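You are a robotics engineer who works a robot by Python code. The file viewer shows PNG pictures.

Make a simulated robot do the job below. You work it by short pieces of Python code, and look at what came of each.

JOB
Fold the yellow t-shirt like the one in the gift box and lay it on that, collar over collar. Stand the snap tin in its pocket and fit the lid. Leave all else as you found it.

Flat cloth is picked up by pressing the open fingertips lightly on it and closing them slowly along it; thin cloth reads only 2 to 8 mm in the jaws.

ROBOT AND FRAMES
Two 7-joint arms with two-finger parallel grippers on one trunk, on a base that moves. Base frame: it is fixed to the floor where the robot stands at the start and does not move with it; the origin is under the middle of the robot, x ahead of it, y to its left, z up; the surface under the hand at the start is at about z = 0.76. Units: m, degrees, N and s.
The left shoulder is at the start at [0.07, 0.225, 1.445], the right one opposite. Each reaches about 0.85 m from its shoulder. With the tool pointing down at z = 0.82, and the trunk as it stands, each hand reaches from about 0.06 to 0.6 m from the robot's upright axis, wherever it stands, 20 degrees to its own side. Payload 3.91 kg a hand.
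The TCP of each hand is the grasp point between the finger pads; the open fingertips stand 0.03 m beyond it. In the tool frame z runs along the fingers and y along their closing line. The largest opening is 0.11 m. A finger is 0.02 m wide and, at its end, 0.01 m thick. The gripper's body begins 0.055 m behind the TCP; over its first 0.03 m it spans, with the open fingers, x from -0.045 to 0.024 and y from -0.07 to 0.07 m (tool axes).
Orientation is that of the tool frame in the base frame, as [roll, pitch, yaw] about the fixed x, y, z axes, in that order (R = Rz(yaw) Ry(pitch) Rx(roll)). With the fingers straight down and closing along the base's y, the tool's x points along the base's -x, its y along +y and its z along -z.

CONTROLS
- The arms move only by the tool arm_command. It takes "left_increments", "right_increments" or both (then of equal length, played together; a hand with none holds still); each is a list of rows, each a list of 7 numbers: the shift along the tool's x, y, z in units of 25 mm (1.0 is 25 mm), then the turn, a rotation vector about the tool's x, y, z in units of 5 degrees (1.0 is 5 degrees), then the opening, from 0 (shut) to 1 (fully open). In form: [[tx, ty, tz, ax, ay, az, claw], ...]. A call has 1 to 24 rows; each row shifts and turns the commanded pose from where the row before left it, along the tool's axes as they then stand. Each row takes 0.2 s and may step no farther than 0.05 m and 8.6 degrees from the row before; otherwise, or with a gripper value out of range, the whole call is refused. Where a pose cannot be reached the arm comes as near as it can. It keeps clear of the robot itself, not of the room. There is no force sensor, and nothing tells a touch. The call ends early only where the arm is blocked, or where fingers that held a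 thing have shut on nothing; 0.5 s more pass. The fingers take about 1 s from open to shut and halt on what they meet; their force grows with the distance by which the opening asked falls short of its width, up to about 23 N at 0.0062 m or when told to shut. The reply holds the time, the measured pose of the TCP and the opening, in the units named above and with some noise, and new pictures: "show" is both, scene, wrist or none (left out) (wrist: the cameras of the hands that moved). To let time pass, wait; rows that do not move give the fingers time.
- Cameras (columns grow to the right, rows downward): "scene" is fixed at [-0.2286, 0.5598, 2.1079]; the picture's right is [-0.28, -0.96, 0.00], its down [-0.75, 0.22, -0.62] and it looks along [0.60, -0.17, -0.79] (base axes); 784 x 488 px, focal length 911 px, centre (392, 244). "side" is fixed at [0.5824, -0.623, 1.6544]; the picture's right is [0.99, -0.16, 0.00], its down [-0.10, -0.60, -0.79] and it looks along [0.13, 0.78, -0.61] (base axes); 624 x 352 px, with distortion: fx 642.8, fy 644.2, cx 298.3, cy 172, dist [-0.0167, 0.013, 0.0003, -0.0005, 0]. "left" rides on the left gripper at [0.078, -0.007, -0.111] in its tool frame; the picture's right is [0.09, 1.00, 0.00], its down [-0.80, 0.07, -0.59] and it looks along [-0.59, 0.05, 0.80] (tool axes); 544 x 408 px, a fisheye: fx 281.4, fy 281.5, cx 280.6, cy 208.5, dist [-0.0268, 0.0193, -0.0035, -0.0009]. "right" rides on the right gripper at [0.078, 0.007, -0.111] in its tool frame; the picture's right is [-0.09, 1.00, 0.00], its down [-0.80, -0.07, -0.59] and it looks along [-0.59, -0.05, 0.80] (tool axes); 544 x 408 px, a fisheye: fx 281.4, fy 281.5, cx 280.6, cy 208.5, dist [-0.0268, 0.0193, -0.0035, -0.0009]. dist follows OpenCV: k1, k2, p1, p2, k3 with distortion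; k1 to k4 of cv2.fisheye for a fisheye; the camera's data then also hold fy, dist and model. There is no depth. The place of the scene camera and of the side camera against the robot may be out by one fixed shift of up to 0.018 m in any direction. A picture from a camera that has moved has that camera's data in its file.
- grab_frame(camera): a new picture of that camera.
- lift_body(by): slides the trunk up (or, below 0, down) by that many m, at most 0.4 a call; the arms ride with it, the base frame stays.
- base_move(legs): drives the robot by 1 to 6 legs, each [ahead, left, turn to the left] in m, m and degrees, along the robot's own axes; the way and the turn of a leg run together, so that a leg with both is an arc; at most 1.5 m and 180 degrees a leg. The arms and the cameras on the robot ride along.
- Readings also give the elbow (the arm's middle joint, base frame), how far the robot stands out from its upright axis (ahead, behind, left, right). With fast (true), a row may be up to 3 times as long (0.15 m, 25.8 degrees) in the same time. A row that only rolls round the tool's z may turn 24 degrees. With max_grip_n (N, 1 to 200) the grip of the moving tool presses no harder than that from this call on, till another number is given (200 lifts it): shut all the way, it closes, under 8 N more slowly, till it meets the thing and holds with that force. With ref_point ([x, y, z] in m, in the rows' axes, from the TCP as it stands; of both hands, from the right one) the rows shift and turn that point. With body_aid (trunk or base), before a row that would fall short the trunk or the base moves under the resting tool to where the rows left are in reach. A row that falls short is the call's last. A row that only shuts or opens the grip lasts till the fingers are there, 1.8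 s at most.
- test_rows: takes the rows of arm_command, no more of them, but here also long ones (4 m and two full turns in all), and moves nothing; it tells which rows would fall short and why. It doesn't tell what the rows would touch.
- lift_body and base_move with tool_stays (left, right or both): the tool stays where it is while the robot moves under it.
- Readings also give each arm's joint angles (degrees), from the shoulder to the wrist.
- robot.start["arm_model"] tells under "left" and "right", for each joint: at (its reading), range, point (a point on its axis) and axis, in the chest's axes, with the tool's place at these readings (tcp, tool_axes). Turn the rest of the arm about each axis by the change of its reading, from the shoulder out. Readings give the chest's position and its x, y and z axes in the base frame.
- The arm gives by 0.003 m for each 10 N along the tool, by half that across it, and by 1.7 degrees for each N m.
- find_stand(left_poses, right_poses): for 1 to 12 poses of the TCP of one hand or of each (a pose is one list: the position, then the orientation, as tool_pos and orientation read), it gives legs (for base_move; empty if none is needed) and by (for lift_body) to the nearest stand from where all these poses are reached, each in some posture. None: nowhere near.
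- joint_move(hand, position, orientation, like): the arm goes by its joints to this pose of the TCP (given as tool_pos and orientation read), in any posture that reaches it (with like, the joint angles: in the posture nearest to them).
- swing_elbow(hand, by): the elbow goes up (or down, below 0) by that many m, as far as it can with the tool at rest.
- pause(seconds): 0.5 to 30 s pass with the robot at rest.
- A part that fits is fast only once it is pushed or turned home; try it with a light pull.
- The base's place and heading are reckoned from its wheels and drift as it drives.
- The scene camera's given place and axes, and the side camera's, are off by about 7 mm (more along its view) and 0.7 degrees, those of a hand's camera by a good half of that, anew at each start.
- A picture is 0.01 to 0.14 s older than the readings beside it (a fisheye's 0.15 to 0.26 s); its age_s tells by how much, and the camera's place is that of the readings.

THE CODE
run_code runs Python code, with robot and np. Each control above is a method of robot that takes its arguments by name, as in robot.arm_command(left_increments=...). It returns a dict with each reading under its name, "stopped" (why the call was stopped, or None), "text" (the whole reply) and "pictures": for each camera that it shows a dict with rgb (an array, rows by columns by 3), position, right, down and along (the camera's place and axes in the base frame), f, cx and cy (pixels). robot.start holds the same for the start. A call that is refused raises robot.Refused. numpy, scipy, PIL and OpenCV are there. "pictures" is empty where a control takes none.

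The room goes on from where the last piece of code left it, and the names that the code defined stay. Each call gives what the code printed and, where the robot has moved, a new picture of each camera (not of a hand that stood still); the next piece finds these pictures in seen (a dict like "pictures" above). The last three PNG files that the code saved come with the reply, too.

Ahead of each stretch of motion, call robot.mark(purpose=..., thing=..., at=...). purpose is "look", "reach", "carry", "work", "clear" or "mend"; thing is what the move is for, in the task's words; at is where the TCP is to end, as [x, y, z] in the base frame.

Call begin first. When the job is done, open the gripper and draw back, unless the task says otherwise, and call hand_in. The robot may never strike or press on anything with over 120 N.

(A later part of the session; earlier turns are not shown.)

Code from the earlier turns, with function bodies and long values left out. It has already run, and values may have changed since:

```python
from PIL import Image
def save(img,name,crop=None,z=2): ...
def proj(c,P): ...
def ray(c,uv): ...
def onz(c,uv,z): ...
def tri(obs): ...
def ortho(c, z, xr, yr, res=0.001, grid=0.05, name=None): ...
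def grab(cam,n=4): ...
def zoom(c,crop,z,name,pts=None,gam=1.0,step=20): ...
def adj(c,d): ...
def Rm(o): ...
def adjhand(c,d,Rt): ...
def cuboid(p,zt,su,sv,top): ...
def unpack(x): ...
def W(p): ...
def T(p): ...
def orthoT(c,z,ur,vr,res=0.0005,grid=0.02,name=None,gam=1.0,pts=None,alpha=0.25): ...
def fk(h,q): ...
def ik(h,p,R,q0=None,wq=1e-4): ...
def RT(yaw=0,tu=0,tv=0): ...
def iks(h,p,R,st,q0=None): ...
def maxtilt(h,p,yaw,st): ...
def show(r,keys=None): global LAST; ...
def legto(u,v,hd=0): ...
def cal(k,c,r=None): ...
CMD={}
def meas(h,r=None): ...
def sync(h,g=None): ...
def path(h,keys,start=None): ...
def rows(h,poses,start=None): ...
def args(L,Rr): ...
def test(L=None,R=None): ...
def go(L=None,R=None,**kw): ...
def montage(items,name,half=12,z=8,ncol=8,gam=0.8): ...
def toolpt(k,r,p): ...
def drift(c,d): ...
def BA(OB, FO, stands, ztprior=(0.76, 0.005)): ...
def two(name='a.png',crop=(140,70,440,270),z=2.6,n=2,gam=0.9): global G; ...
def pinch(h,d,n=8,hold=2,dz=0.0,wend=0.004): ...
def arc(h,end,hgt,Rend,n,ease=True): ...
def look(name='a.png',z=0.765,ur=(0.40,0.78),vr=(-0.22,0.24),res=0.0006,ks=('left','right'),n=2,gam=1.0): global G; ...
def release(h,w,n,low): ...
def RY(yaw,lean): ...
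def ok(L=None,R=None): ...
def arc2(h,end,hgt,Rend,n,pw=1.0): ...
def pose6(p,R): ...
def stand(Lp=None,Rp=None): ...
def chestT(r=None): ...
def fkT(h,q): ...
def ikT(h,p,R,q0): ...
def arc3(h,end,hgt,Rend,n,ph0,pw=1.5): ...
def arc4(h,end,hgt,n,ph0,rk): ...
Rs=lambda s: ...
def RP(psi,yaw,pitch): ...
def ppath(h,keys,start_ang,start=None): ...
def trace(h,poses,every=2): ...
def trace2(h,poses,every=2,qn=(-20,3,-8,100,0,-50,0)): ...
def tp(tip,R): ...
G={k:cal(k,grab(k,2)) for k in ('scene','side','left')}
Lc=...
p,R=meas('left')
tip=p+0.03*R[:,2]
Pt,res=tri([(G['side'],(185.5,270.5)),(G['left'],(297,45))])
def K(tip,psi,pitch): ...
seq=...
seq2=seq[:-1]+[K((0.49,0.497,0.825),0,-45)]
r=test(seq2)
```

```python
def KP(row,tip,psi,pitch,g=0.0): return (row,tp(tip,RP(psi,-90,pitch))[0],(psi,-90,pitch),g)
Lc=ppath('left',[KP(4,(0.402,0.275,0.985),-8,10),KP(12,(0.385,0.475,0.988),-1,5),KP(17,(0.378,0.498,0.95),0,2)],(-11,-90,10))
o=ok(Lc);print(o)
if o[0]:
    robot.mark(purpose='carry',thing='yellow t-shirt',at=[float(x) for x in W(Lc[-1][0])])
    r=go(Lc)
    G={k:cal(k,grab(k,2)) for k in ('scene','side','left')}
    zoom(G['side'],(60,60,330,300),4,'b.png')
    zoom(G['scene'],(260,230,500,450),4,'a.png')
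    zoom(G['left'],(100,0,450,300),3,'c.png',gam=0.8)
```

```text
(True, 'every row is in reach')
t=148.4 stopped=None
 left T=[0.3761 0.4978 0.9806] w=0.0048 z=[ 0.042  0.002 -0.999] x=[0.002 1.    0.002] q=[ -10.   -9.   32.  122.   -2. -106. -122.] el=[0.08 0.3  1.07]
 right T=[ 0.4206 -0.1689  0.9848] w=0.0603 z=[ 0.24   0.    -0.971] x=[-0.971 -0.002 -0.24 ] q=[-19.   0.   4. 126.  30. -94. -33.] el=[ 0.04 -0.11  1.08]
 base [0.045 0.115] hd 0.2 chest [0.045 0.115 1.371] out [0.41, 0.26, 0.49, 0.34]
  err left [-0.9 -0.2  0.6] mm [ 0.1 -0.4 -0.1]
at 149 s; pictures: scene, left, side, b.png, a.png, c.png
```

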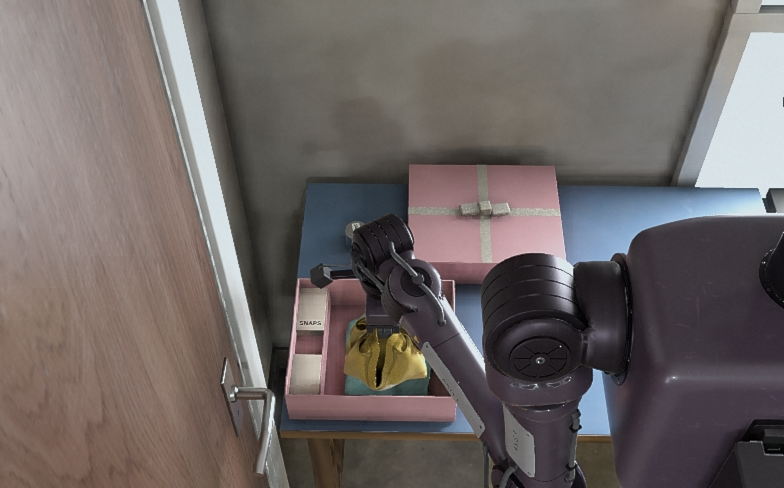

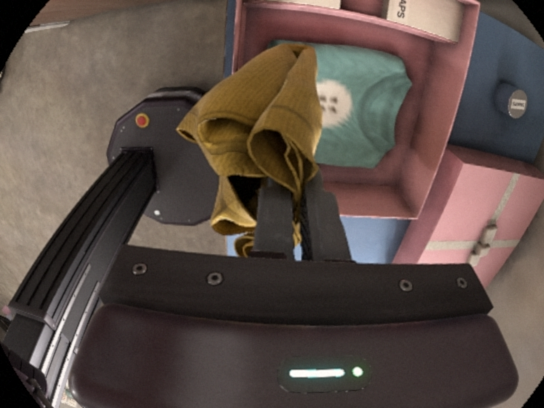

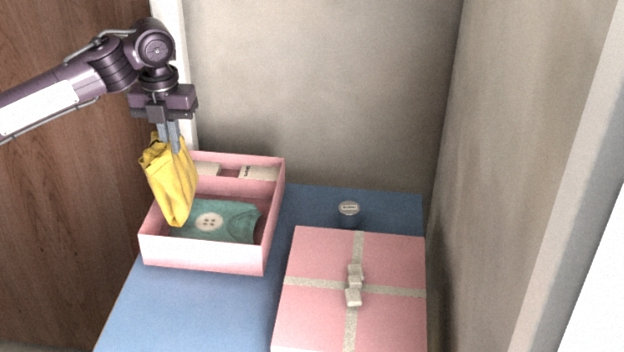

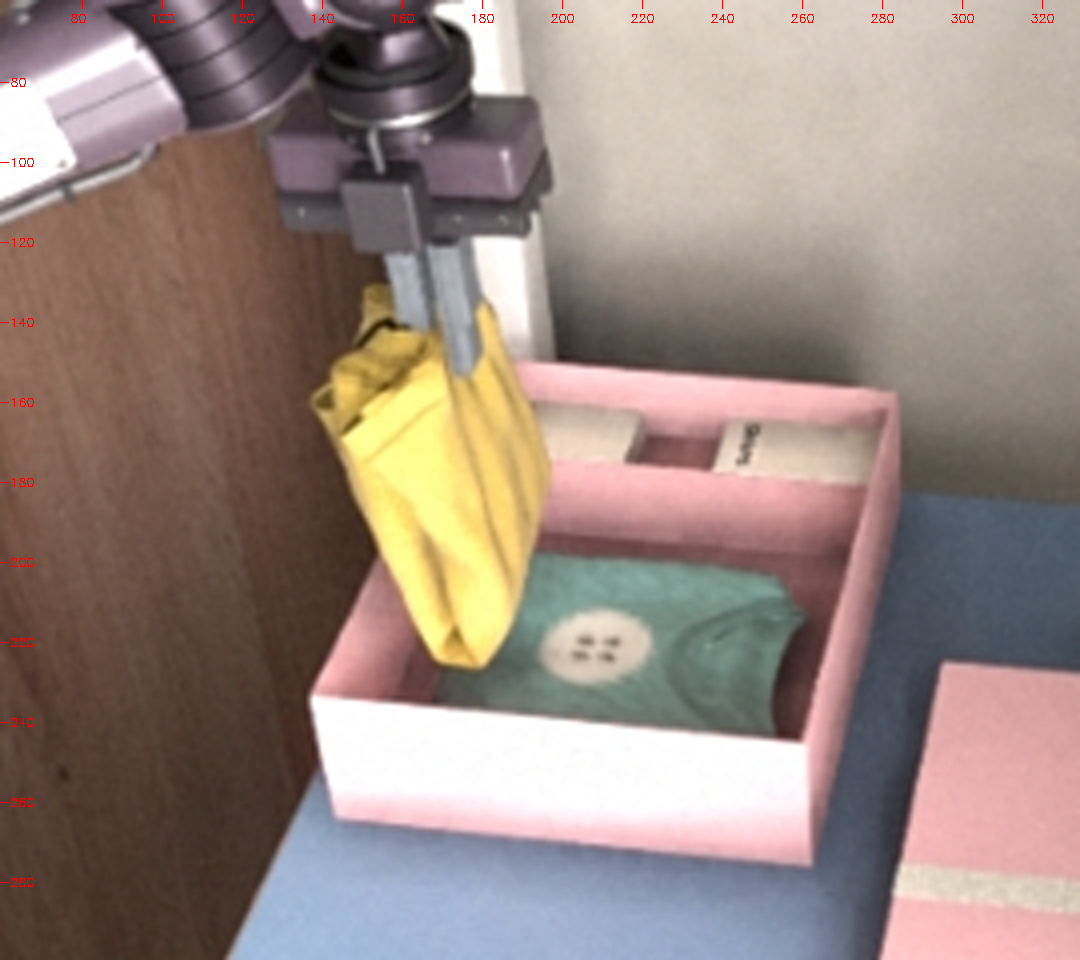

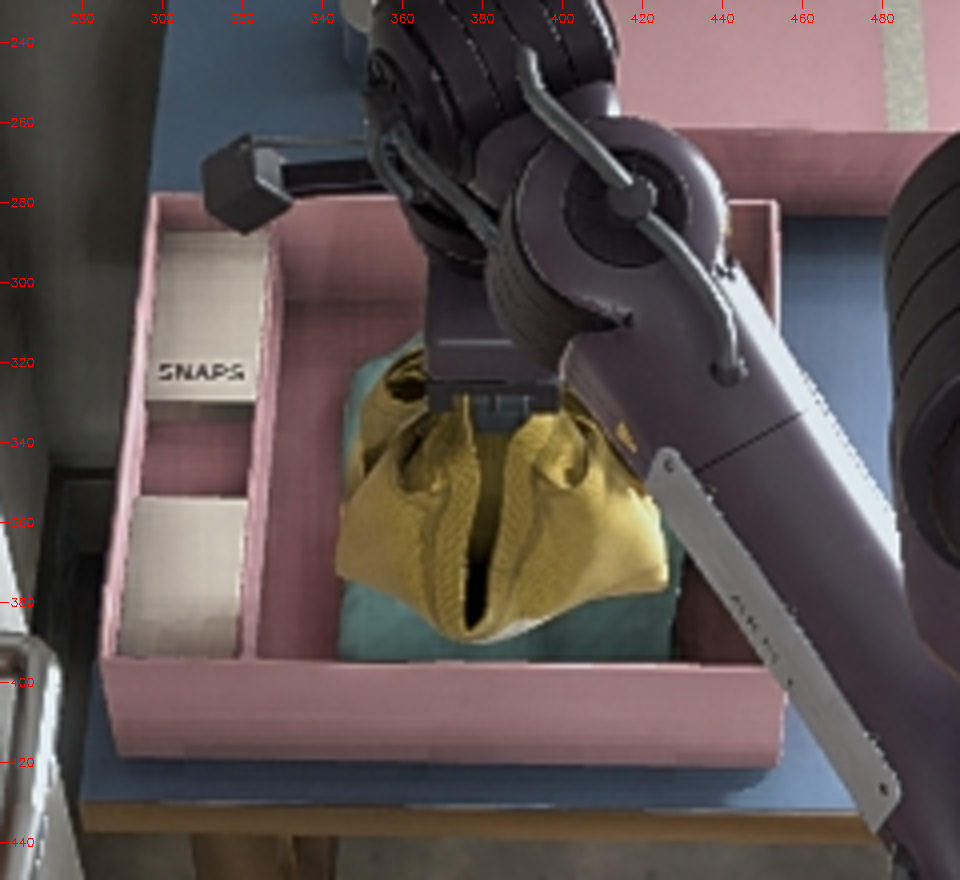

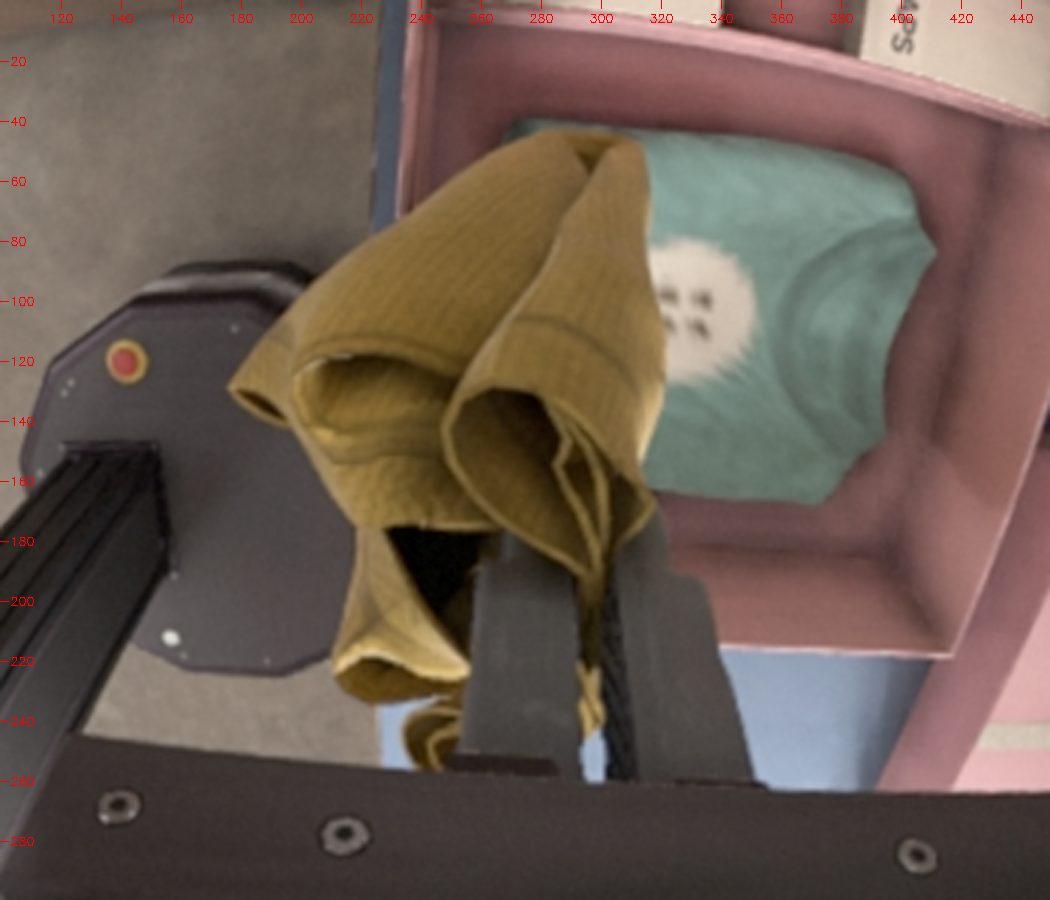

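```python
p,R=meas('left');tip=p+0.03*R[:,2];print('tip',tip)
for nm,obs in [('-v',[(G['side'],(172,225)),(G['scene'],(424,376))]),('+v',[(G['left'],(286,44)),(G['scene'],(345,373))]),('+v far',[(G['left'],(312,48)),(G['side'],(197,175))]),('neck',[(G['side'],(138,160)),(G['scene'],(378,389)),(G['left'],(177,129))])]:
    Pt,res=tri(obs);print(nm,T(Pt),res,T(Pt)-tip)
orthoT(G['left'],0.777,(0.31,0.60),(0.36,0.66),res=0.0004,name='a.png',gam=0.8)
```

```text
tip [0.3773 0.4978 0.9506]
-v [0.3788 0.437  0.818 ] [array([0., 0.]), array([0., 0.])] [ 0.0015 -0.0608 -0.1326]
+v [0.3744 0.5647 0.8307] [array([-0., -0.]), array([ 0., -0.])] [-0.0029  0.0668 -0.1199]
+v far [0.3959 0.5641 0.8429] [array([ 0.3, -0.1]), array([-0.2,  0.1])] [ 0.0186  0.0663 -0.1078]
neck [0.3005 0.5087 0.9108] [array([-0.4,  0.4]), array([-0.8, -0.4]), array([0.1, 0.8])] [-0.0769  0.0108 -0.0398]
at 149 s; pictures: a.png
```

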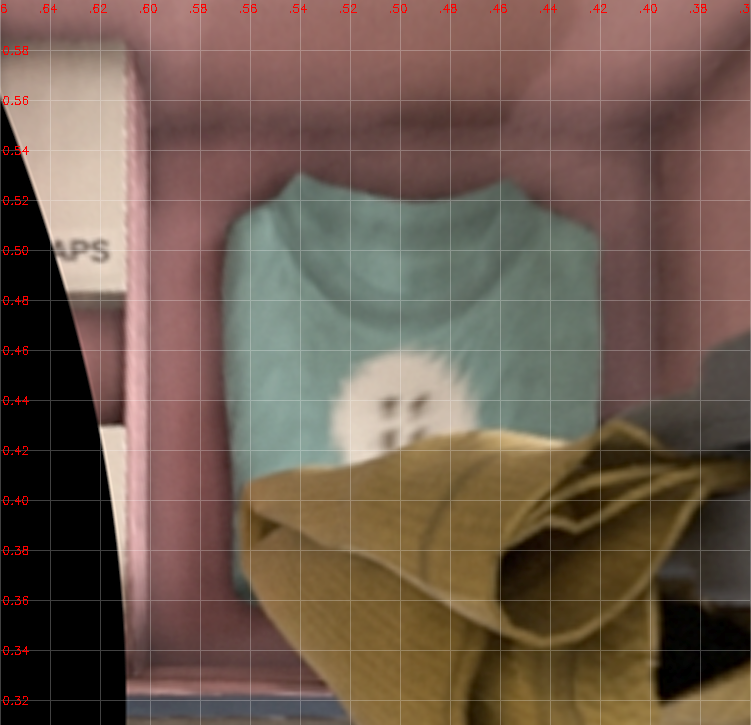

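```python
for fin in (-38,-35,-32):
    Lc=ppath('left',[KP(6,(0.402,0.498,0.897),0,-22),KP(11,(0.450,0.498,0.866),0,-31),KP(15,(0.482,0.498,0.832),0,fin),KP(18,(0.495,0.498,0.811),0,fin)],(0,-90,2))
    o=ok(Lc);print(fin,o)
    if o[0]:break
trace('left',Lc)
```

```text
-38 (False, 'left hand would fall short: row 5, 6, 7, 8, 9, 10 (row 5: joint 6 at its end (1 is at the shoulder); short by 0.014 m and 4.0 degrees; another posture of the arm reaches the last pose; with body_aid the robot looks for a place from which the rows are in reach)')
-35 (False, 'left hand would fall short: row 5, 6, 7, 8, 9, 10 (row 5: joint 6 at its end (1 is at the shoulder); short by 0.014 m and 4.0 degrees; another posture of the arm reaches the last pose; with body_aid the robot looks for a place from which the rows are in reach)')
-32 (False, 'left hand would fall short: row 5, 6, 7, 8, 10 (row 5: joint 6 at its end (1 is at the shoulder); short by 0.014 m and 4.0 degrees; another posture of the arm reaches the last pose; with body_aid the robot looks for a place from which the rows are in reach)')
2 [  -7.   -2.   28.  114.   -2. -112. -116.] 0.0 [0.09 0.34 1.07]
4 [  -5.    4.   22.  105.    0. -113. -113.] 0.0079 [0.11 0.37 1.07]
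6 [  -0.    8.   18.   94.    0. -113. -110.] 0.018 [0.13 0.38 1.08]
8 [   6.   10.   15.   85.    0. -113. -108.] 0.0183 [0.16 0.39 1.08]
10 [  13.   11.   12.   73.    0. -113. -107.] 0.016 [0.2  0.4  1.09]
12 [  20.   12.   10.   62.    0. -113. -106.] 0.0049 [0.23 0.41 1.1 ]
14 [  25.   13.    8.   52.   -0. -110. -105.] 0.0 [0.25 0.41 1.12]
16 [  31.   13.    7.   41.   -0. -105. -105.] 0.0 [0.28 0.41 1.13]
18 [  35.   13.    6.   33.   -0. -100. -104.] 0.0 [0.29 0.41 1.14]
at 150 s; pictures: scene, side
```

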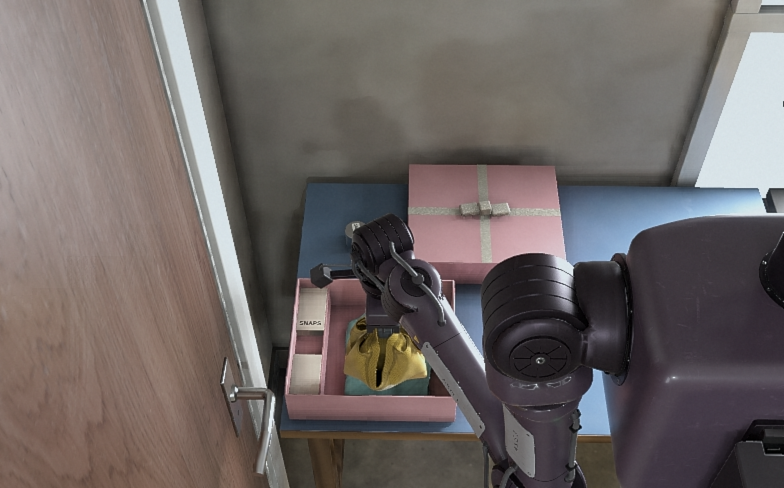

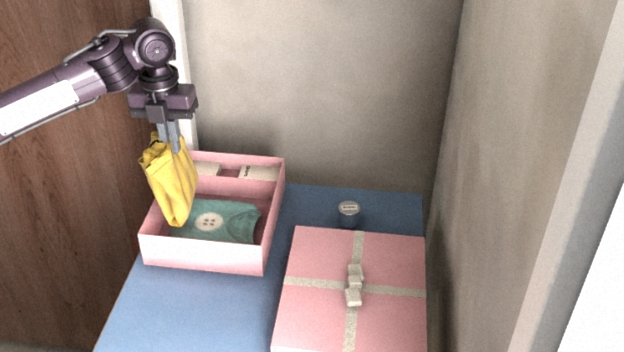

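```python
done=False
for a1,a2,a3,fin in [(-13,-22,-32,-38),(-12,-20,-30,-36),(-10,-18,-28,-34)]:
    Lc=ppath('left',[KP(5,(0.386,0.498,0.900),0,a1),KP(10,(0.438,0.498,0.874),0,a2),KP(15,(0.479,0.498,0.836),0,a3),KP(19,(0.495,0.498,0.811),0,fin)],(0,-90,2))
    o=ok(Lc);print(fin,o)
    if o[0]:done=True;break
if done:
    trace('left',Lc,3)
    robot.mark(purpose='carry',thing='yellow t-shirt',at=[float(x) for x in W(Lc[-1][0])])
    r=go(Lc)
    G={k:cal(k,grab(k,2)) for k in ('scene','side','left')}
    zoom(G['side'],(120,100,340,300),4.5,'b.png')
    zoom(G['scene'],(260,230,500,450),4,'a.png')
    zoom(G['left'],(50,0,450,300),2.7,'c.png',gam=0.8)
```

```text
-38 (True, 'every row is in reach')
3 [  -8.   -1.   27.  111.   -2. -110. -115.] 0.0 [0.09 0.34 1.07]
6 [  -3.    4.   22.  100.   -2. -112. -111.] 0.0 [0.11 0.37 1.07]
9 [   5.    8.   17.   86.    0. -113. -109.] 0.0017 [0.16 0.39 1.08]
12 [  15.   11.   12.   70.   -0. -112. -107.] 0.0 [0.21 0.4  1.09]
15 [  27.   13.    8.   49.   -0. -108. -105.] 0.0 [0.26 0.41 1.12]
18 [  44.   14.    2.   16.   -0.  -97. -104.] 0.0 [0.33 0.41 1.18]
19 [  49.   14.    1.    7.   -0.  -94. -104.] 0.0043 [0.35 0.41 1.2 ]
t=154.8 stopped=None
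 left T=[0.5143 0.4981 0.8358] w=0.0048 z=[-0.609  0.004 -0.793] x=[-0.002  1.     0.007] q=[  45.   14.    2.   14.   -2.  -97. -101.] el=[0.33 0.41 1.18]
 right T=[ 0.4206 -0.1686  0.9849] w=0.0603 z=[ 0.24   0.    -0.971] x=[-0.971 -0.002 -0.24 ] q=[-19.  -0.   4. 127.  30. -94. -33.] el=[ 0.03 -0.11  1.08]
 base [0.045 0.115] hd 0.2 chest [0.047 0.116 1.371] out [0.64, 0.26, 0.49, 0.34]
  err left [0.8 0.1 1.2] mm [ 0.4 -0.5  0.1]
at 155 s; pictures: scene, left, side, b.png, a.png, c.png
```

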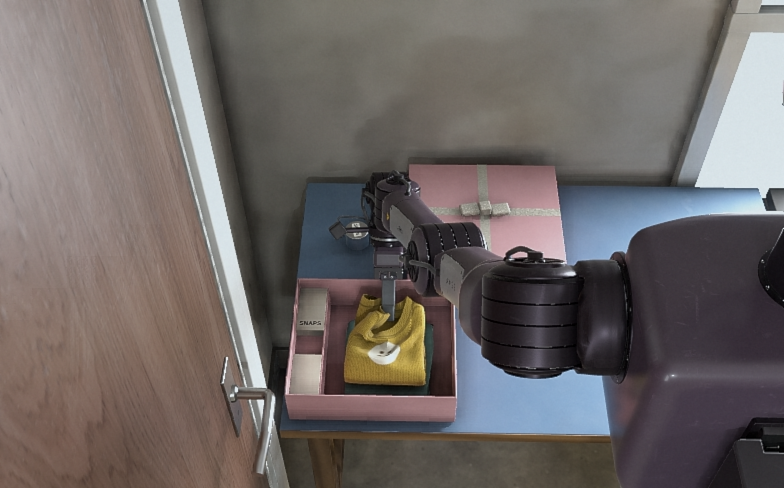

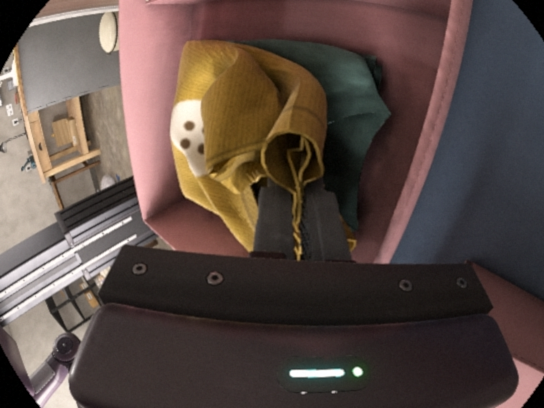

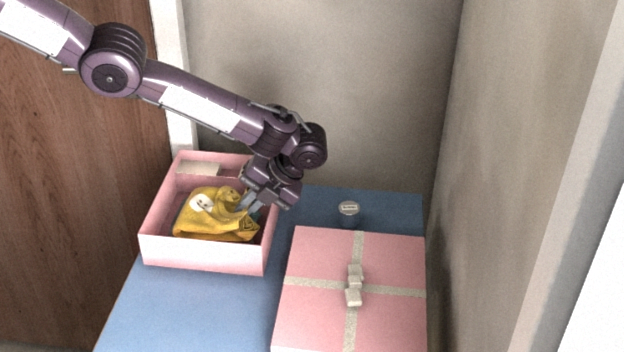

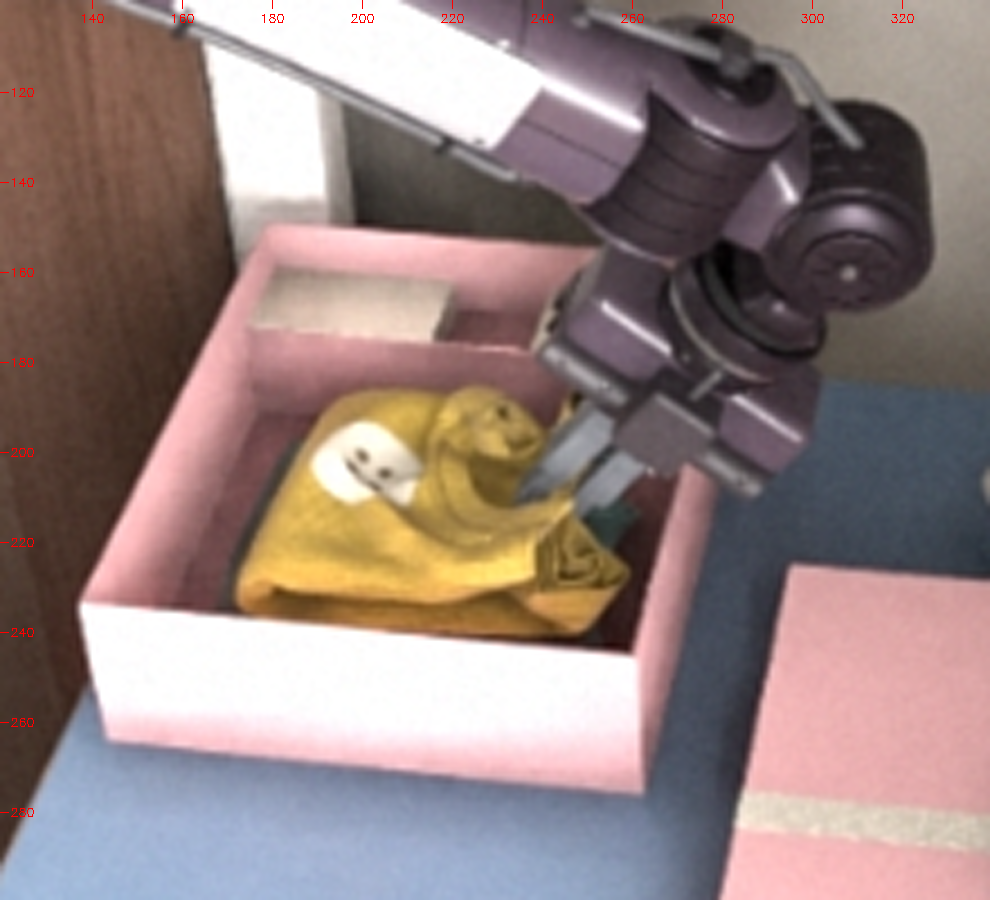

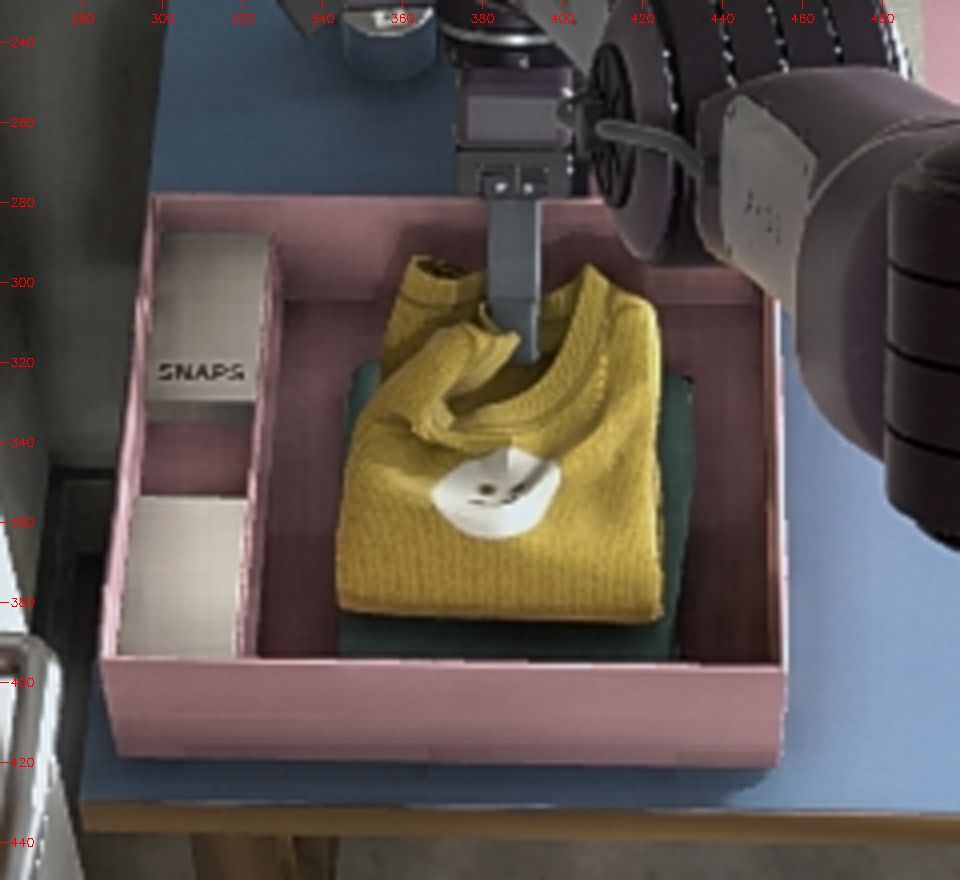

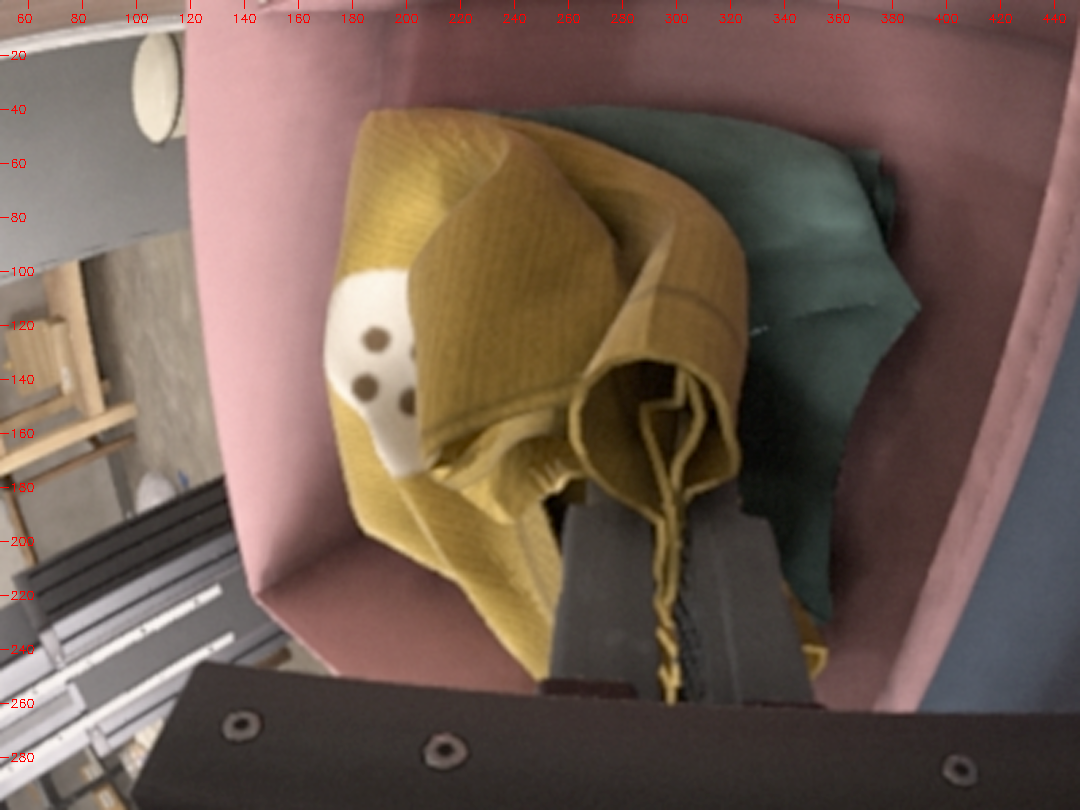

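```python
p,R=meas('left');tip=p+0.03*R[:,2];print('tip',tip)
for nm,obs in [('fold -v',[(G['side'],(173,232)),(G['scene'],(424,381)),(G['left'],(184,196))]),('fold +v',[(G['left'],(186,41)),(G['scene'],(344,379))]),('collar tip -v',[(G['side'],(246.5,211)),(G['scene'],(407,296))]),('shoulder -v',[(G['side'],(237,232)),(G['scene'],(422,306))]),('print',[(G['side'],(197,202)),(G['scene'],(381,351.5)),(G['left'],(188.5,125))]),('L shoulder',[(G['side'],(236,193)),(G['scene'],(376,311))]),('hem +v',[(G['side'],(247,188)),(G['scene'],(363,294))])]:
    Pt,res=tri(obs);print(nm,T(Pt),res)
orthoT(G['scene'],0.795,(0.31,0.60),(0.36,0.66),res=0.0004,name='a.png',gam=0.8)
```

```text
tip [0.496  0.4983 0.812 ]
fold -v [0.379  0.4324 0.8072] [array([-0.9, -1.2]), array([ 2.7, -1.6]), array([ 2.1, -4.6])]
fold +v [0.3805 0.5675 0.8017] [array([-0. , -0.6]), array([ 0.3, -0. ])]
collar tip -v [0.5191 0.4666 0.8444] [array([ 0., -0.]), array([0.1, 0. ])]
shoulder -v [0.5098 0.4373 0.8212] [array([ 2.2, -2. ]), array([2. , 2.6])]
print [0.4142 0.5076 0.8242] [array([ 2.3, -1.4]), array([0.2, 3.2]), array([-0.7,  4. ])]
L shoulder [0.4877 0.5181 0.8434] [array([ 0.1, -0.1]), array([0.1, 0.1])]
hem +v [0.5112 0.5369 0.8495] [array([ 2.6, -2.5]), array([2.4, 3.5])]
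at 155 s; pictures: a.png
```

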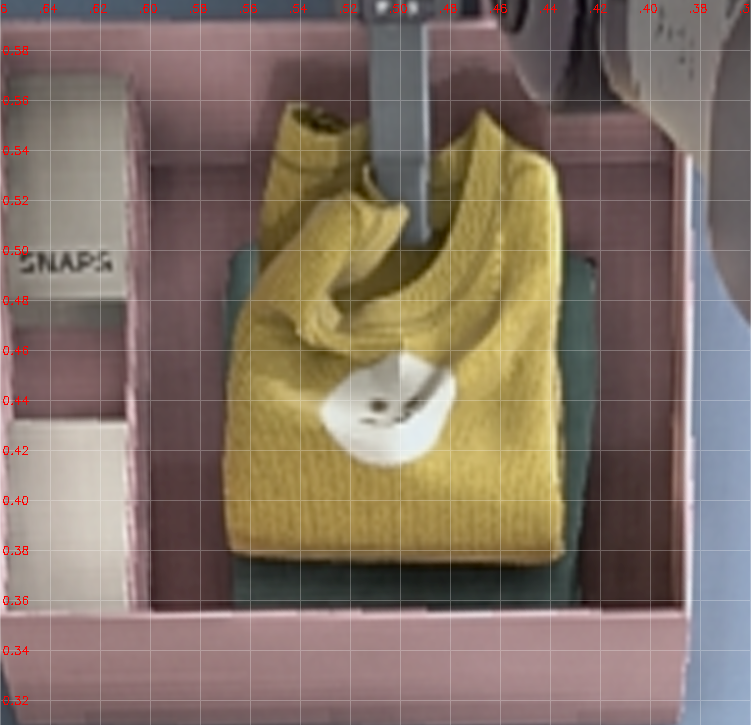

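```python
p,R,g=CMD['left'];low=np.array([1,0,-1.])
y=R[:,1]*np.sign(R[:,1]@low);p1=p-y*0.004
rel=[(p-y*0.002,R,0.011),(p1,R,0.017),(p1,R,0.017),(p1,R,0.017)]
t1=p1+0.03*R[:,2]
Lc=rel+ppath('left',[KP(5,t1+[0.022,0,0.030],0,-33,0.017),KP(9,t1+[0.034,0,0.062],0,-26,0.017),KP(15,(0.505,0.498,0.915),0,-8,0.017)],(0,-90,-38),start=(p1,R,0.017))
o=ok(Lc);print(o);trace('left',Lc,3)
if o[0]:
    robot.mark(purpose='clear',thing='yellow t-shirt',at=[float(x) for x in W(Lc[-1][0])])
    r=go(Lc)
    G={k:cal(k,grab(k,2)) for k in ('scene','side','left')}
    zoom(G['side'],(120,100,340,300),4.5,'b.png')
    zoom(G['scene'],(260,230,500,450),4,'a.png')
    zoom(G['left'],(50,0,450,300),2.7,'c.png',gam=0.8)
```

```text
(True, 'every row is in reach')
3 [  49.   14.    1.    7.   -0.  -94. -104.] 0.0003 [0.35 0.41 1.2 ]
6 [  41.   14.    3.   22.    0. -100. -104.] 0.0 [0.32 0.41 1.17]
9 [  38.   13.    5.   34.    0. -105. -105.] 0.0 [0.31 0.41 1.15]
12 [  32.   13.    7.   48.    1. -108. -105.] 0.0 [0.29 0.41 1.13]
15 [  24.   11.   11.   66.    1. -111. -107.] 0.0 [0.25 0.4  1.11]
18 [  15.    8.   16.   83.    1. -110. -110.] 0.0 [0.21 0.39 1.09]
19 [  13.    7.   18.   86.    1. -108. -110.] 0.0 [0.2  0.38 1.09]
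t=160.0 stopped=None
 left T=[0.5082 0.4981 0.9461] w=0.0168 z=[-0.132 -0.    -0.991] x=[-0.003  1.     0.   ] q=[  12.    7.   18.   88.    0. -108. -110.] el=[0.19 0.38 1.08]
 right T=[ 0.4205 -0.1687  0.9849] w=0.0603 z=[ 0.24   0.    -0.971] x=[-0.971 -0.002 -0.24 ] q=[-19.   0.   4. 127.  30. -94. -33.] el=[ 0.04 -0.11  1.08]
 base [0.045 0.115] hd 0.2 chest [0.046 0.115 1.371] out [0.54, 0.26, 0.49, 0.34]
  err left [-1.   0.1  1.4] mm [ 0.  -0.4  0.2]
at 160 s; pictures: scene, left, side, b.png, a.png, c.png
```

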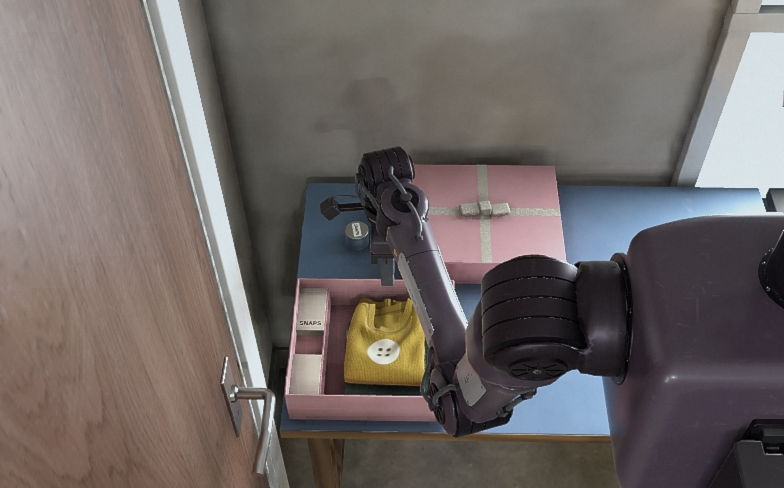

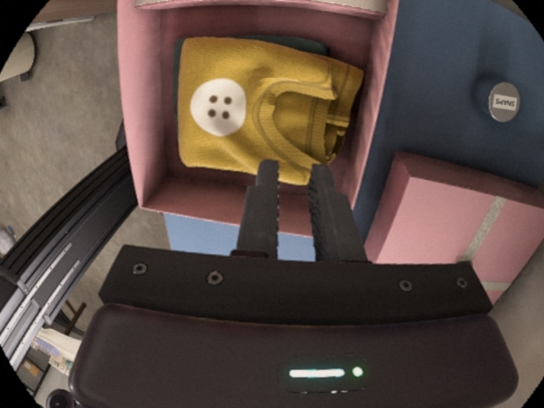

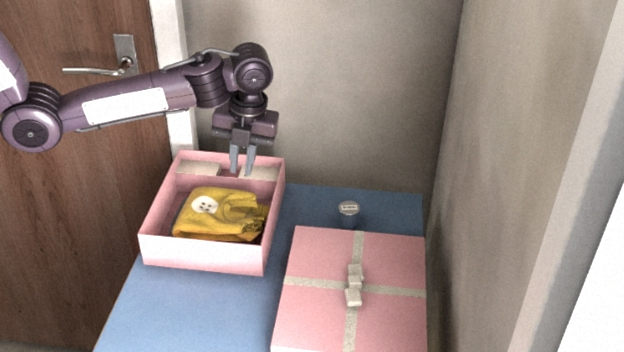

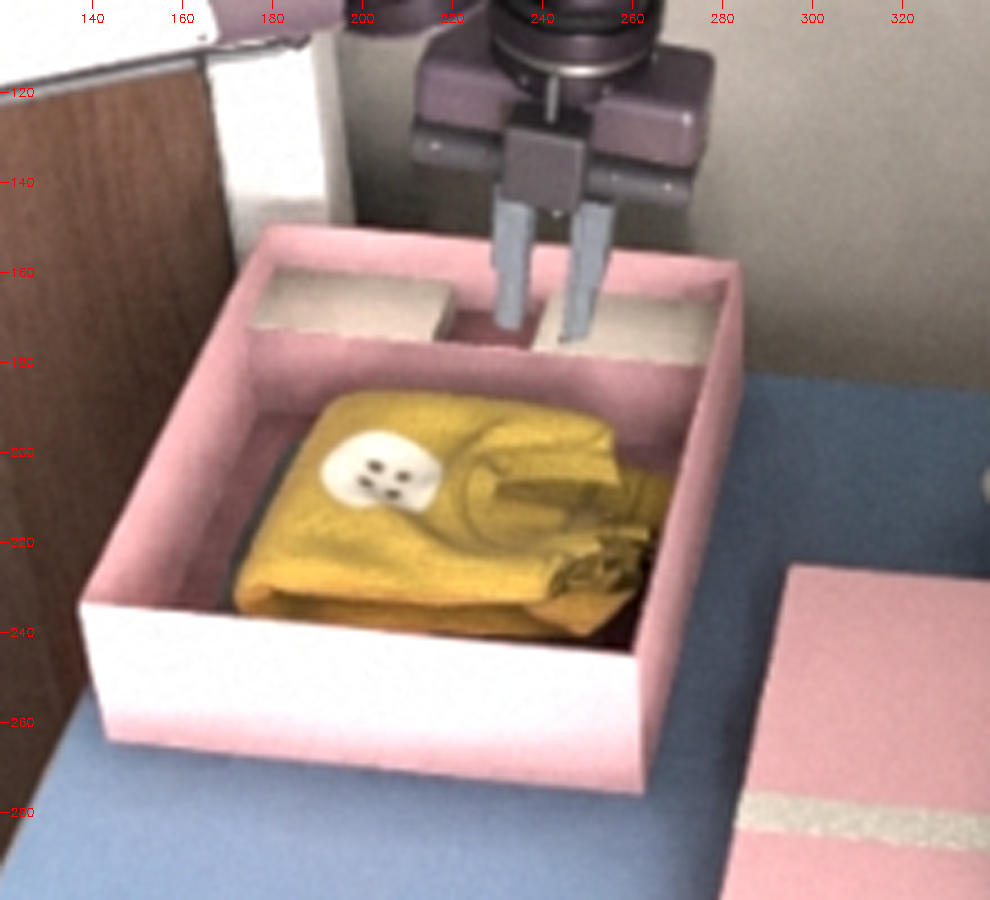

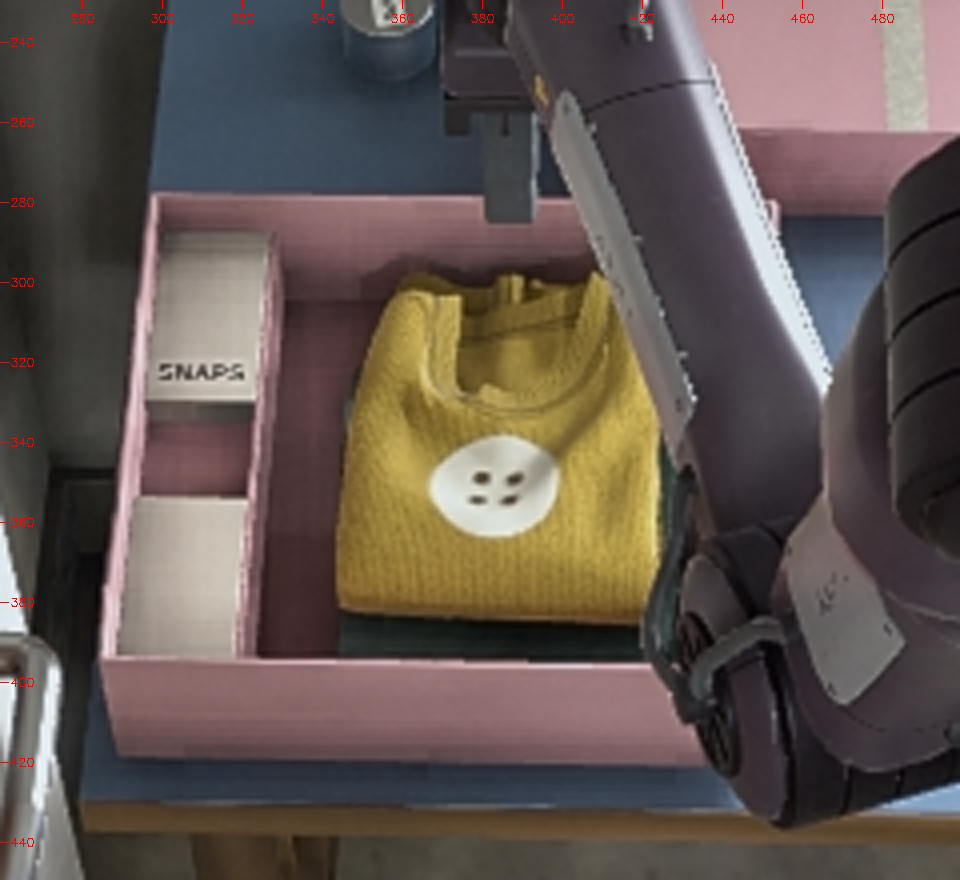

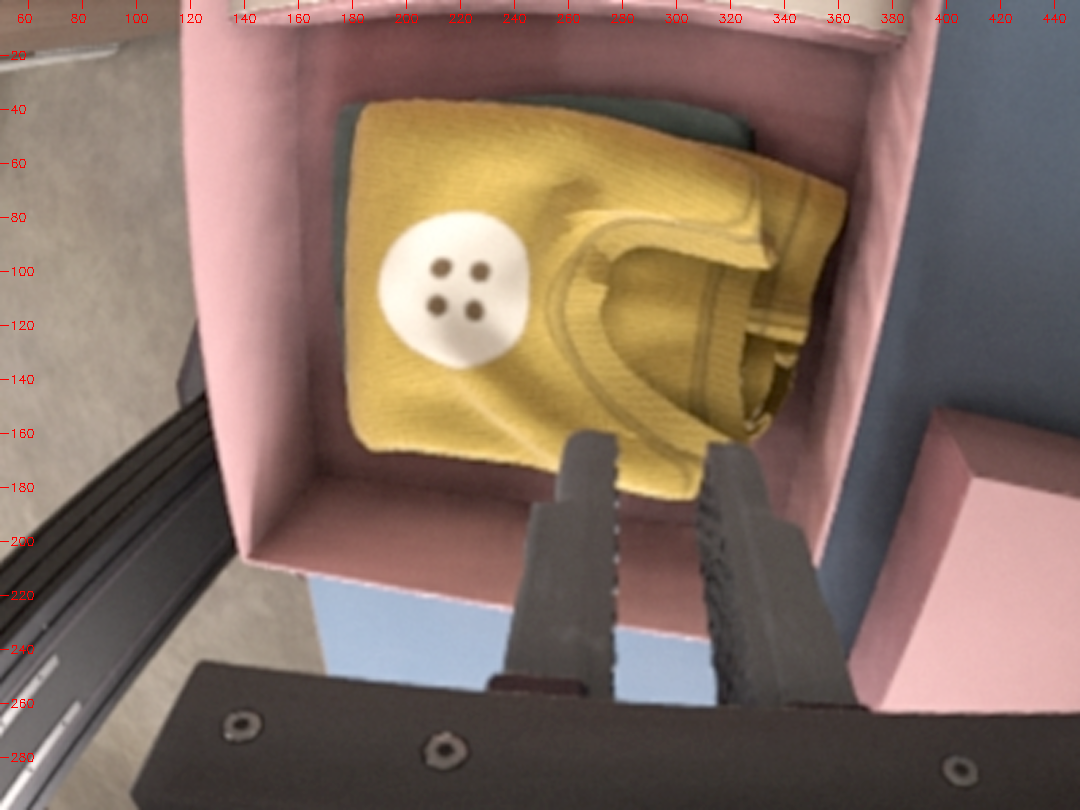

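```python
G={k:cal(k,grab(k,4)) for k in ('scene','side','left')}
pts=[('print',(205,205),(383.5,351.5),(218.8,107)),('collar tip +v',(257,207),(375,303.5),(336,97)),('hem corner +v',None,(362.5,297.5),(363,70)),('front neck',(229.5,208),(386,327),(273,112)),('back neck',None,(388,307),(326,130)),('collar tip -v',(259,218),(408.5,297.5),(331,163)),('fold +v',(196,187),(345,378),(185,39)),('shoulder +v',(255,196),(361,303),(329,62))]
for nm,s,c,l in pts:
    obs=[(G[k],uv) for k,uv in (('side',s),('scene',c),('left',l)) if uv]
    Pt,res=tri(obs);print(nm,T(Pt),res)
a=[orthoT(G[k],0.805,(0.32,0.59),(0.38,0.62),res=0.0004,gam=0.8) for k in ('scene','left')]
Image.fromarray(np.hstack(a)).save('a.png')
zoom(G['side'],(160,170,290,260),8,'b.png',gam=0.8)
```

```text
print [0.426  0.5042 0.8164] [array([-0. ,  0.2]), array([ 0.1, -0.3]), array([-0.4, -0.3])]
collar tip +v [0.5283 0.5228 0.8079] [array([ 0.6, -0. ]), array([-0.3,  0.1]), array([-1.2,  0.8])]
hem corner +v [0.5519 0.5481 0.7912] [array([-1.5,  0.4]), array([0.4, 2.9])]
front neck [0.4758 0.5027 0.815 ] [array([-0.1,  0.4]), array([-0.7, -0.4]), array([-0.5,  0.8])]
back neck [0.5229 0.4958 0.8101] [array([ 2.1, -1.4]), array([-1.7, -4.4])]
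collar tip -v [0.536  0.4668 0.8239] [array([-3.2,  1.9]), array([-1.5, -2.5]), array([ 2.6, -0.3])]
fold +v [0.3858 0.5682 0.8033] [array([-1.6,  1.6]), array([-0.9, -2.3]), array([-0.4, -1.1])]
shoulder +v [0.5198 0.5496 0.8155] [array([ 0.8, -0.8]), array([-2.2,  1.8]), array([0.8, 6.1])]
at 160 s; pictures: a.png, b.png
```

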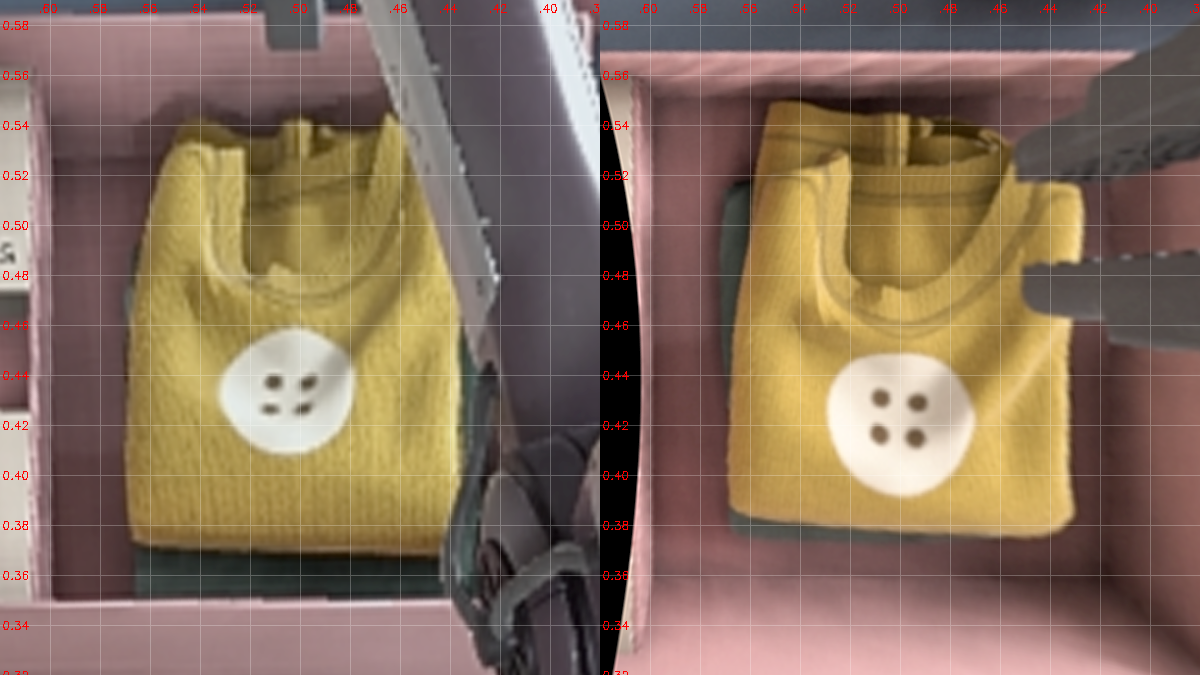

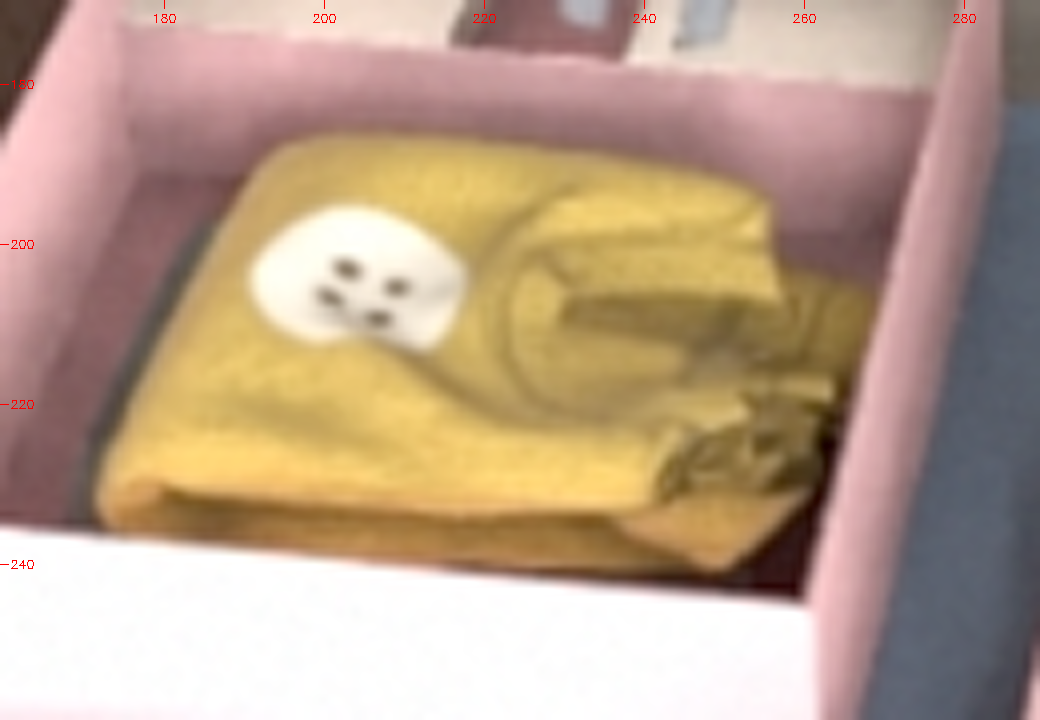

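```python
g=0.104
Lc=ppath('left',[KP(6,(0.455,0.450,0.845),0,-3,g),KP(8,(0.450,0.447,0.815),0,-3,g),KP(11,(0.450,0.447,0.789),0,-3,g),KP(13,(0.450,0.447,0.789),0,-3,g)],(0,-90,-8))
print(ok(Lc));trace('left',Lc,1)
```

```text
(True, 'every row is in reach')
1 [  12.    6.   18.   87.    0. -107. -110.] 0.0 [0.19 0.38 1.08]
2 [   9.    5.   18.   89.    1. -106. -109.] 0.0 [0.18 0.37 1.08]
3 [   6.    4.   18.   92.    1. -104. -109.] 0.0 [0.16 0.37 1.08]
4 [   3.    2.   17.   93.    1. -101. -108.] 0.0 [0.15 0.36 1.07]
5 [  -0.    1.   16.   94.    1.  -98. -108.] 0.0 [0.13 0.35 1.07]
6 [  -2.    0.   16.   94.    1.  -95. -108.] 0.0 [0.12 0.35 1.07]
7 [  -3.    0.   16.   92.    1.  -93. -108.] 0.0 [0.12 0.35 1.07]
8 [  -3.    0.   16.   90.    1.  -90. -108.] 0.0 [0.12 0.34 1.07]
9 [  -2.    0.   16.   88.    1.  -88. -108.] 0.0 [0.12 0.35 1.07]
10 [  -2.    0.   16.   86.    1.  -87. -108.] 0.0 [0.12 0.35 1.07]
11 [  -2.    0.   16.   85.    1.  -86. -108.] 0.0 [0.12 0.35 1.07]
12 [  -2.    0.   16.   85.    1.  -86. -108.] 0.0 [0.12 0.35 1.07]
13 [  -2.    0.   16.   85.    1.  -86. -108.] 0.0 [0.12 0.35 1.07]
at 160 s; pictures: scene, side
```

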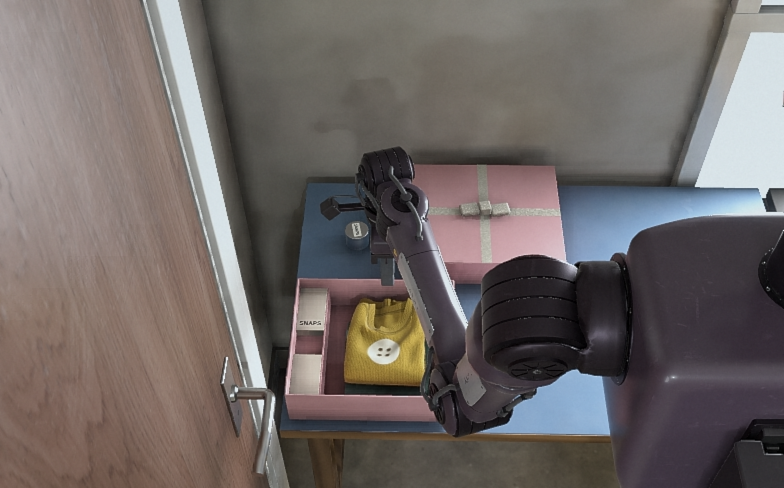

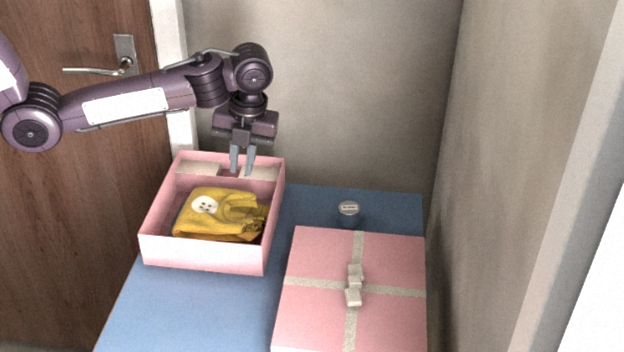

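```python
g=0.104
Lc=ppath('left',[KP(4,(0.472,0.468,0.875),0,-3,g),KP(7,(0.451,0.448,0.835),0,0,g),KP(9,(0.450,0.447,0.808),0,0,g),KP(12,(0.450,0.447,0.789),0,0,g),KP(13,(0.450,0.447,0.789),0,0,g)],(0,-90,-8))
o=ok(Lc);print(o)
def views():
    global G
    G={k:cal(k,grab(k,2)) for k in ('scene','side','left')}
    zoom(G['side'],(130,140,300,280),6,'b.png',gam=0.85)
    zoom(G['scene'],(280,260,470,430),5,'a.png',gam=0.85)
    zoom(G['left'],(50,0,500,300),2.4,'c.png',gam=0.8)
if o[0]:
    robot.mark(purpose='work',thing='yellow t-shirt',at=[float(x) for x in W(Lc[-1][0])])
    r=go(Lc);views()
```

```text
(True, 'every row is in reach')
t=162.7 stopped=None
 left T=[0.4501 0.4466 0.823 ] w=0.1040 z=[ 0.005  0.005 -1.   ] x=[-0.005  1.     0.005] q=[  -5.   -1.   17.   89.   -0.  -84. -107.] el=[0.11 0.34 1.07]
 right T=[ 0.42   -0.1694  0.9847] w=0.0603 z=[ 0.242  0.    -0.97 ] x=[-0.97  -0.002 -0.242] q=[-19.   0.   4. 126.  30. -94. -33.] el=[ 0.04 -0.11  1.08]
 base [0.045 0.115] hd 0.2 chest [0.045 0.114 1.371] out [0.48, 0.26, 0.43, 0.34]
  err left [ 0.1 -0.4  4. ] mm [ 0.3 -0.3  0.3]
at 163 s; pictures: scene, left, side, b.png, a.png, c.png
```

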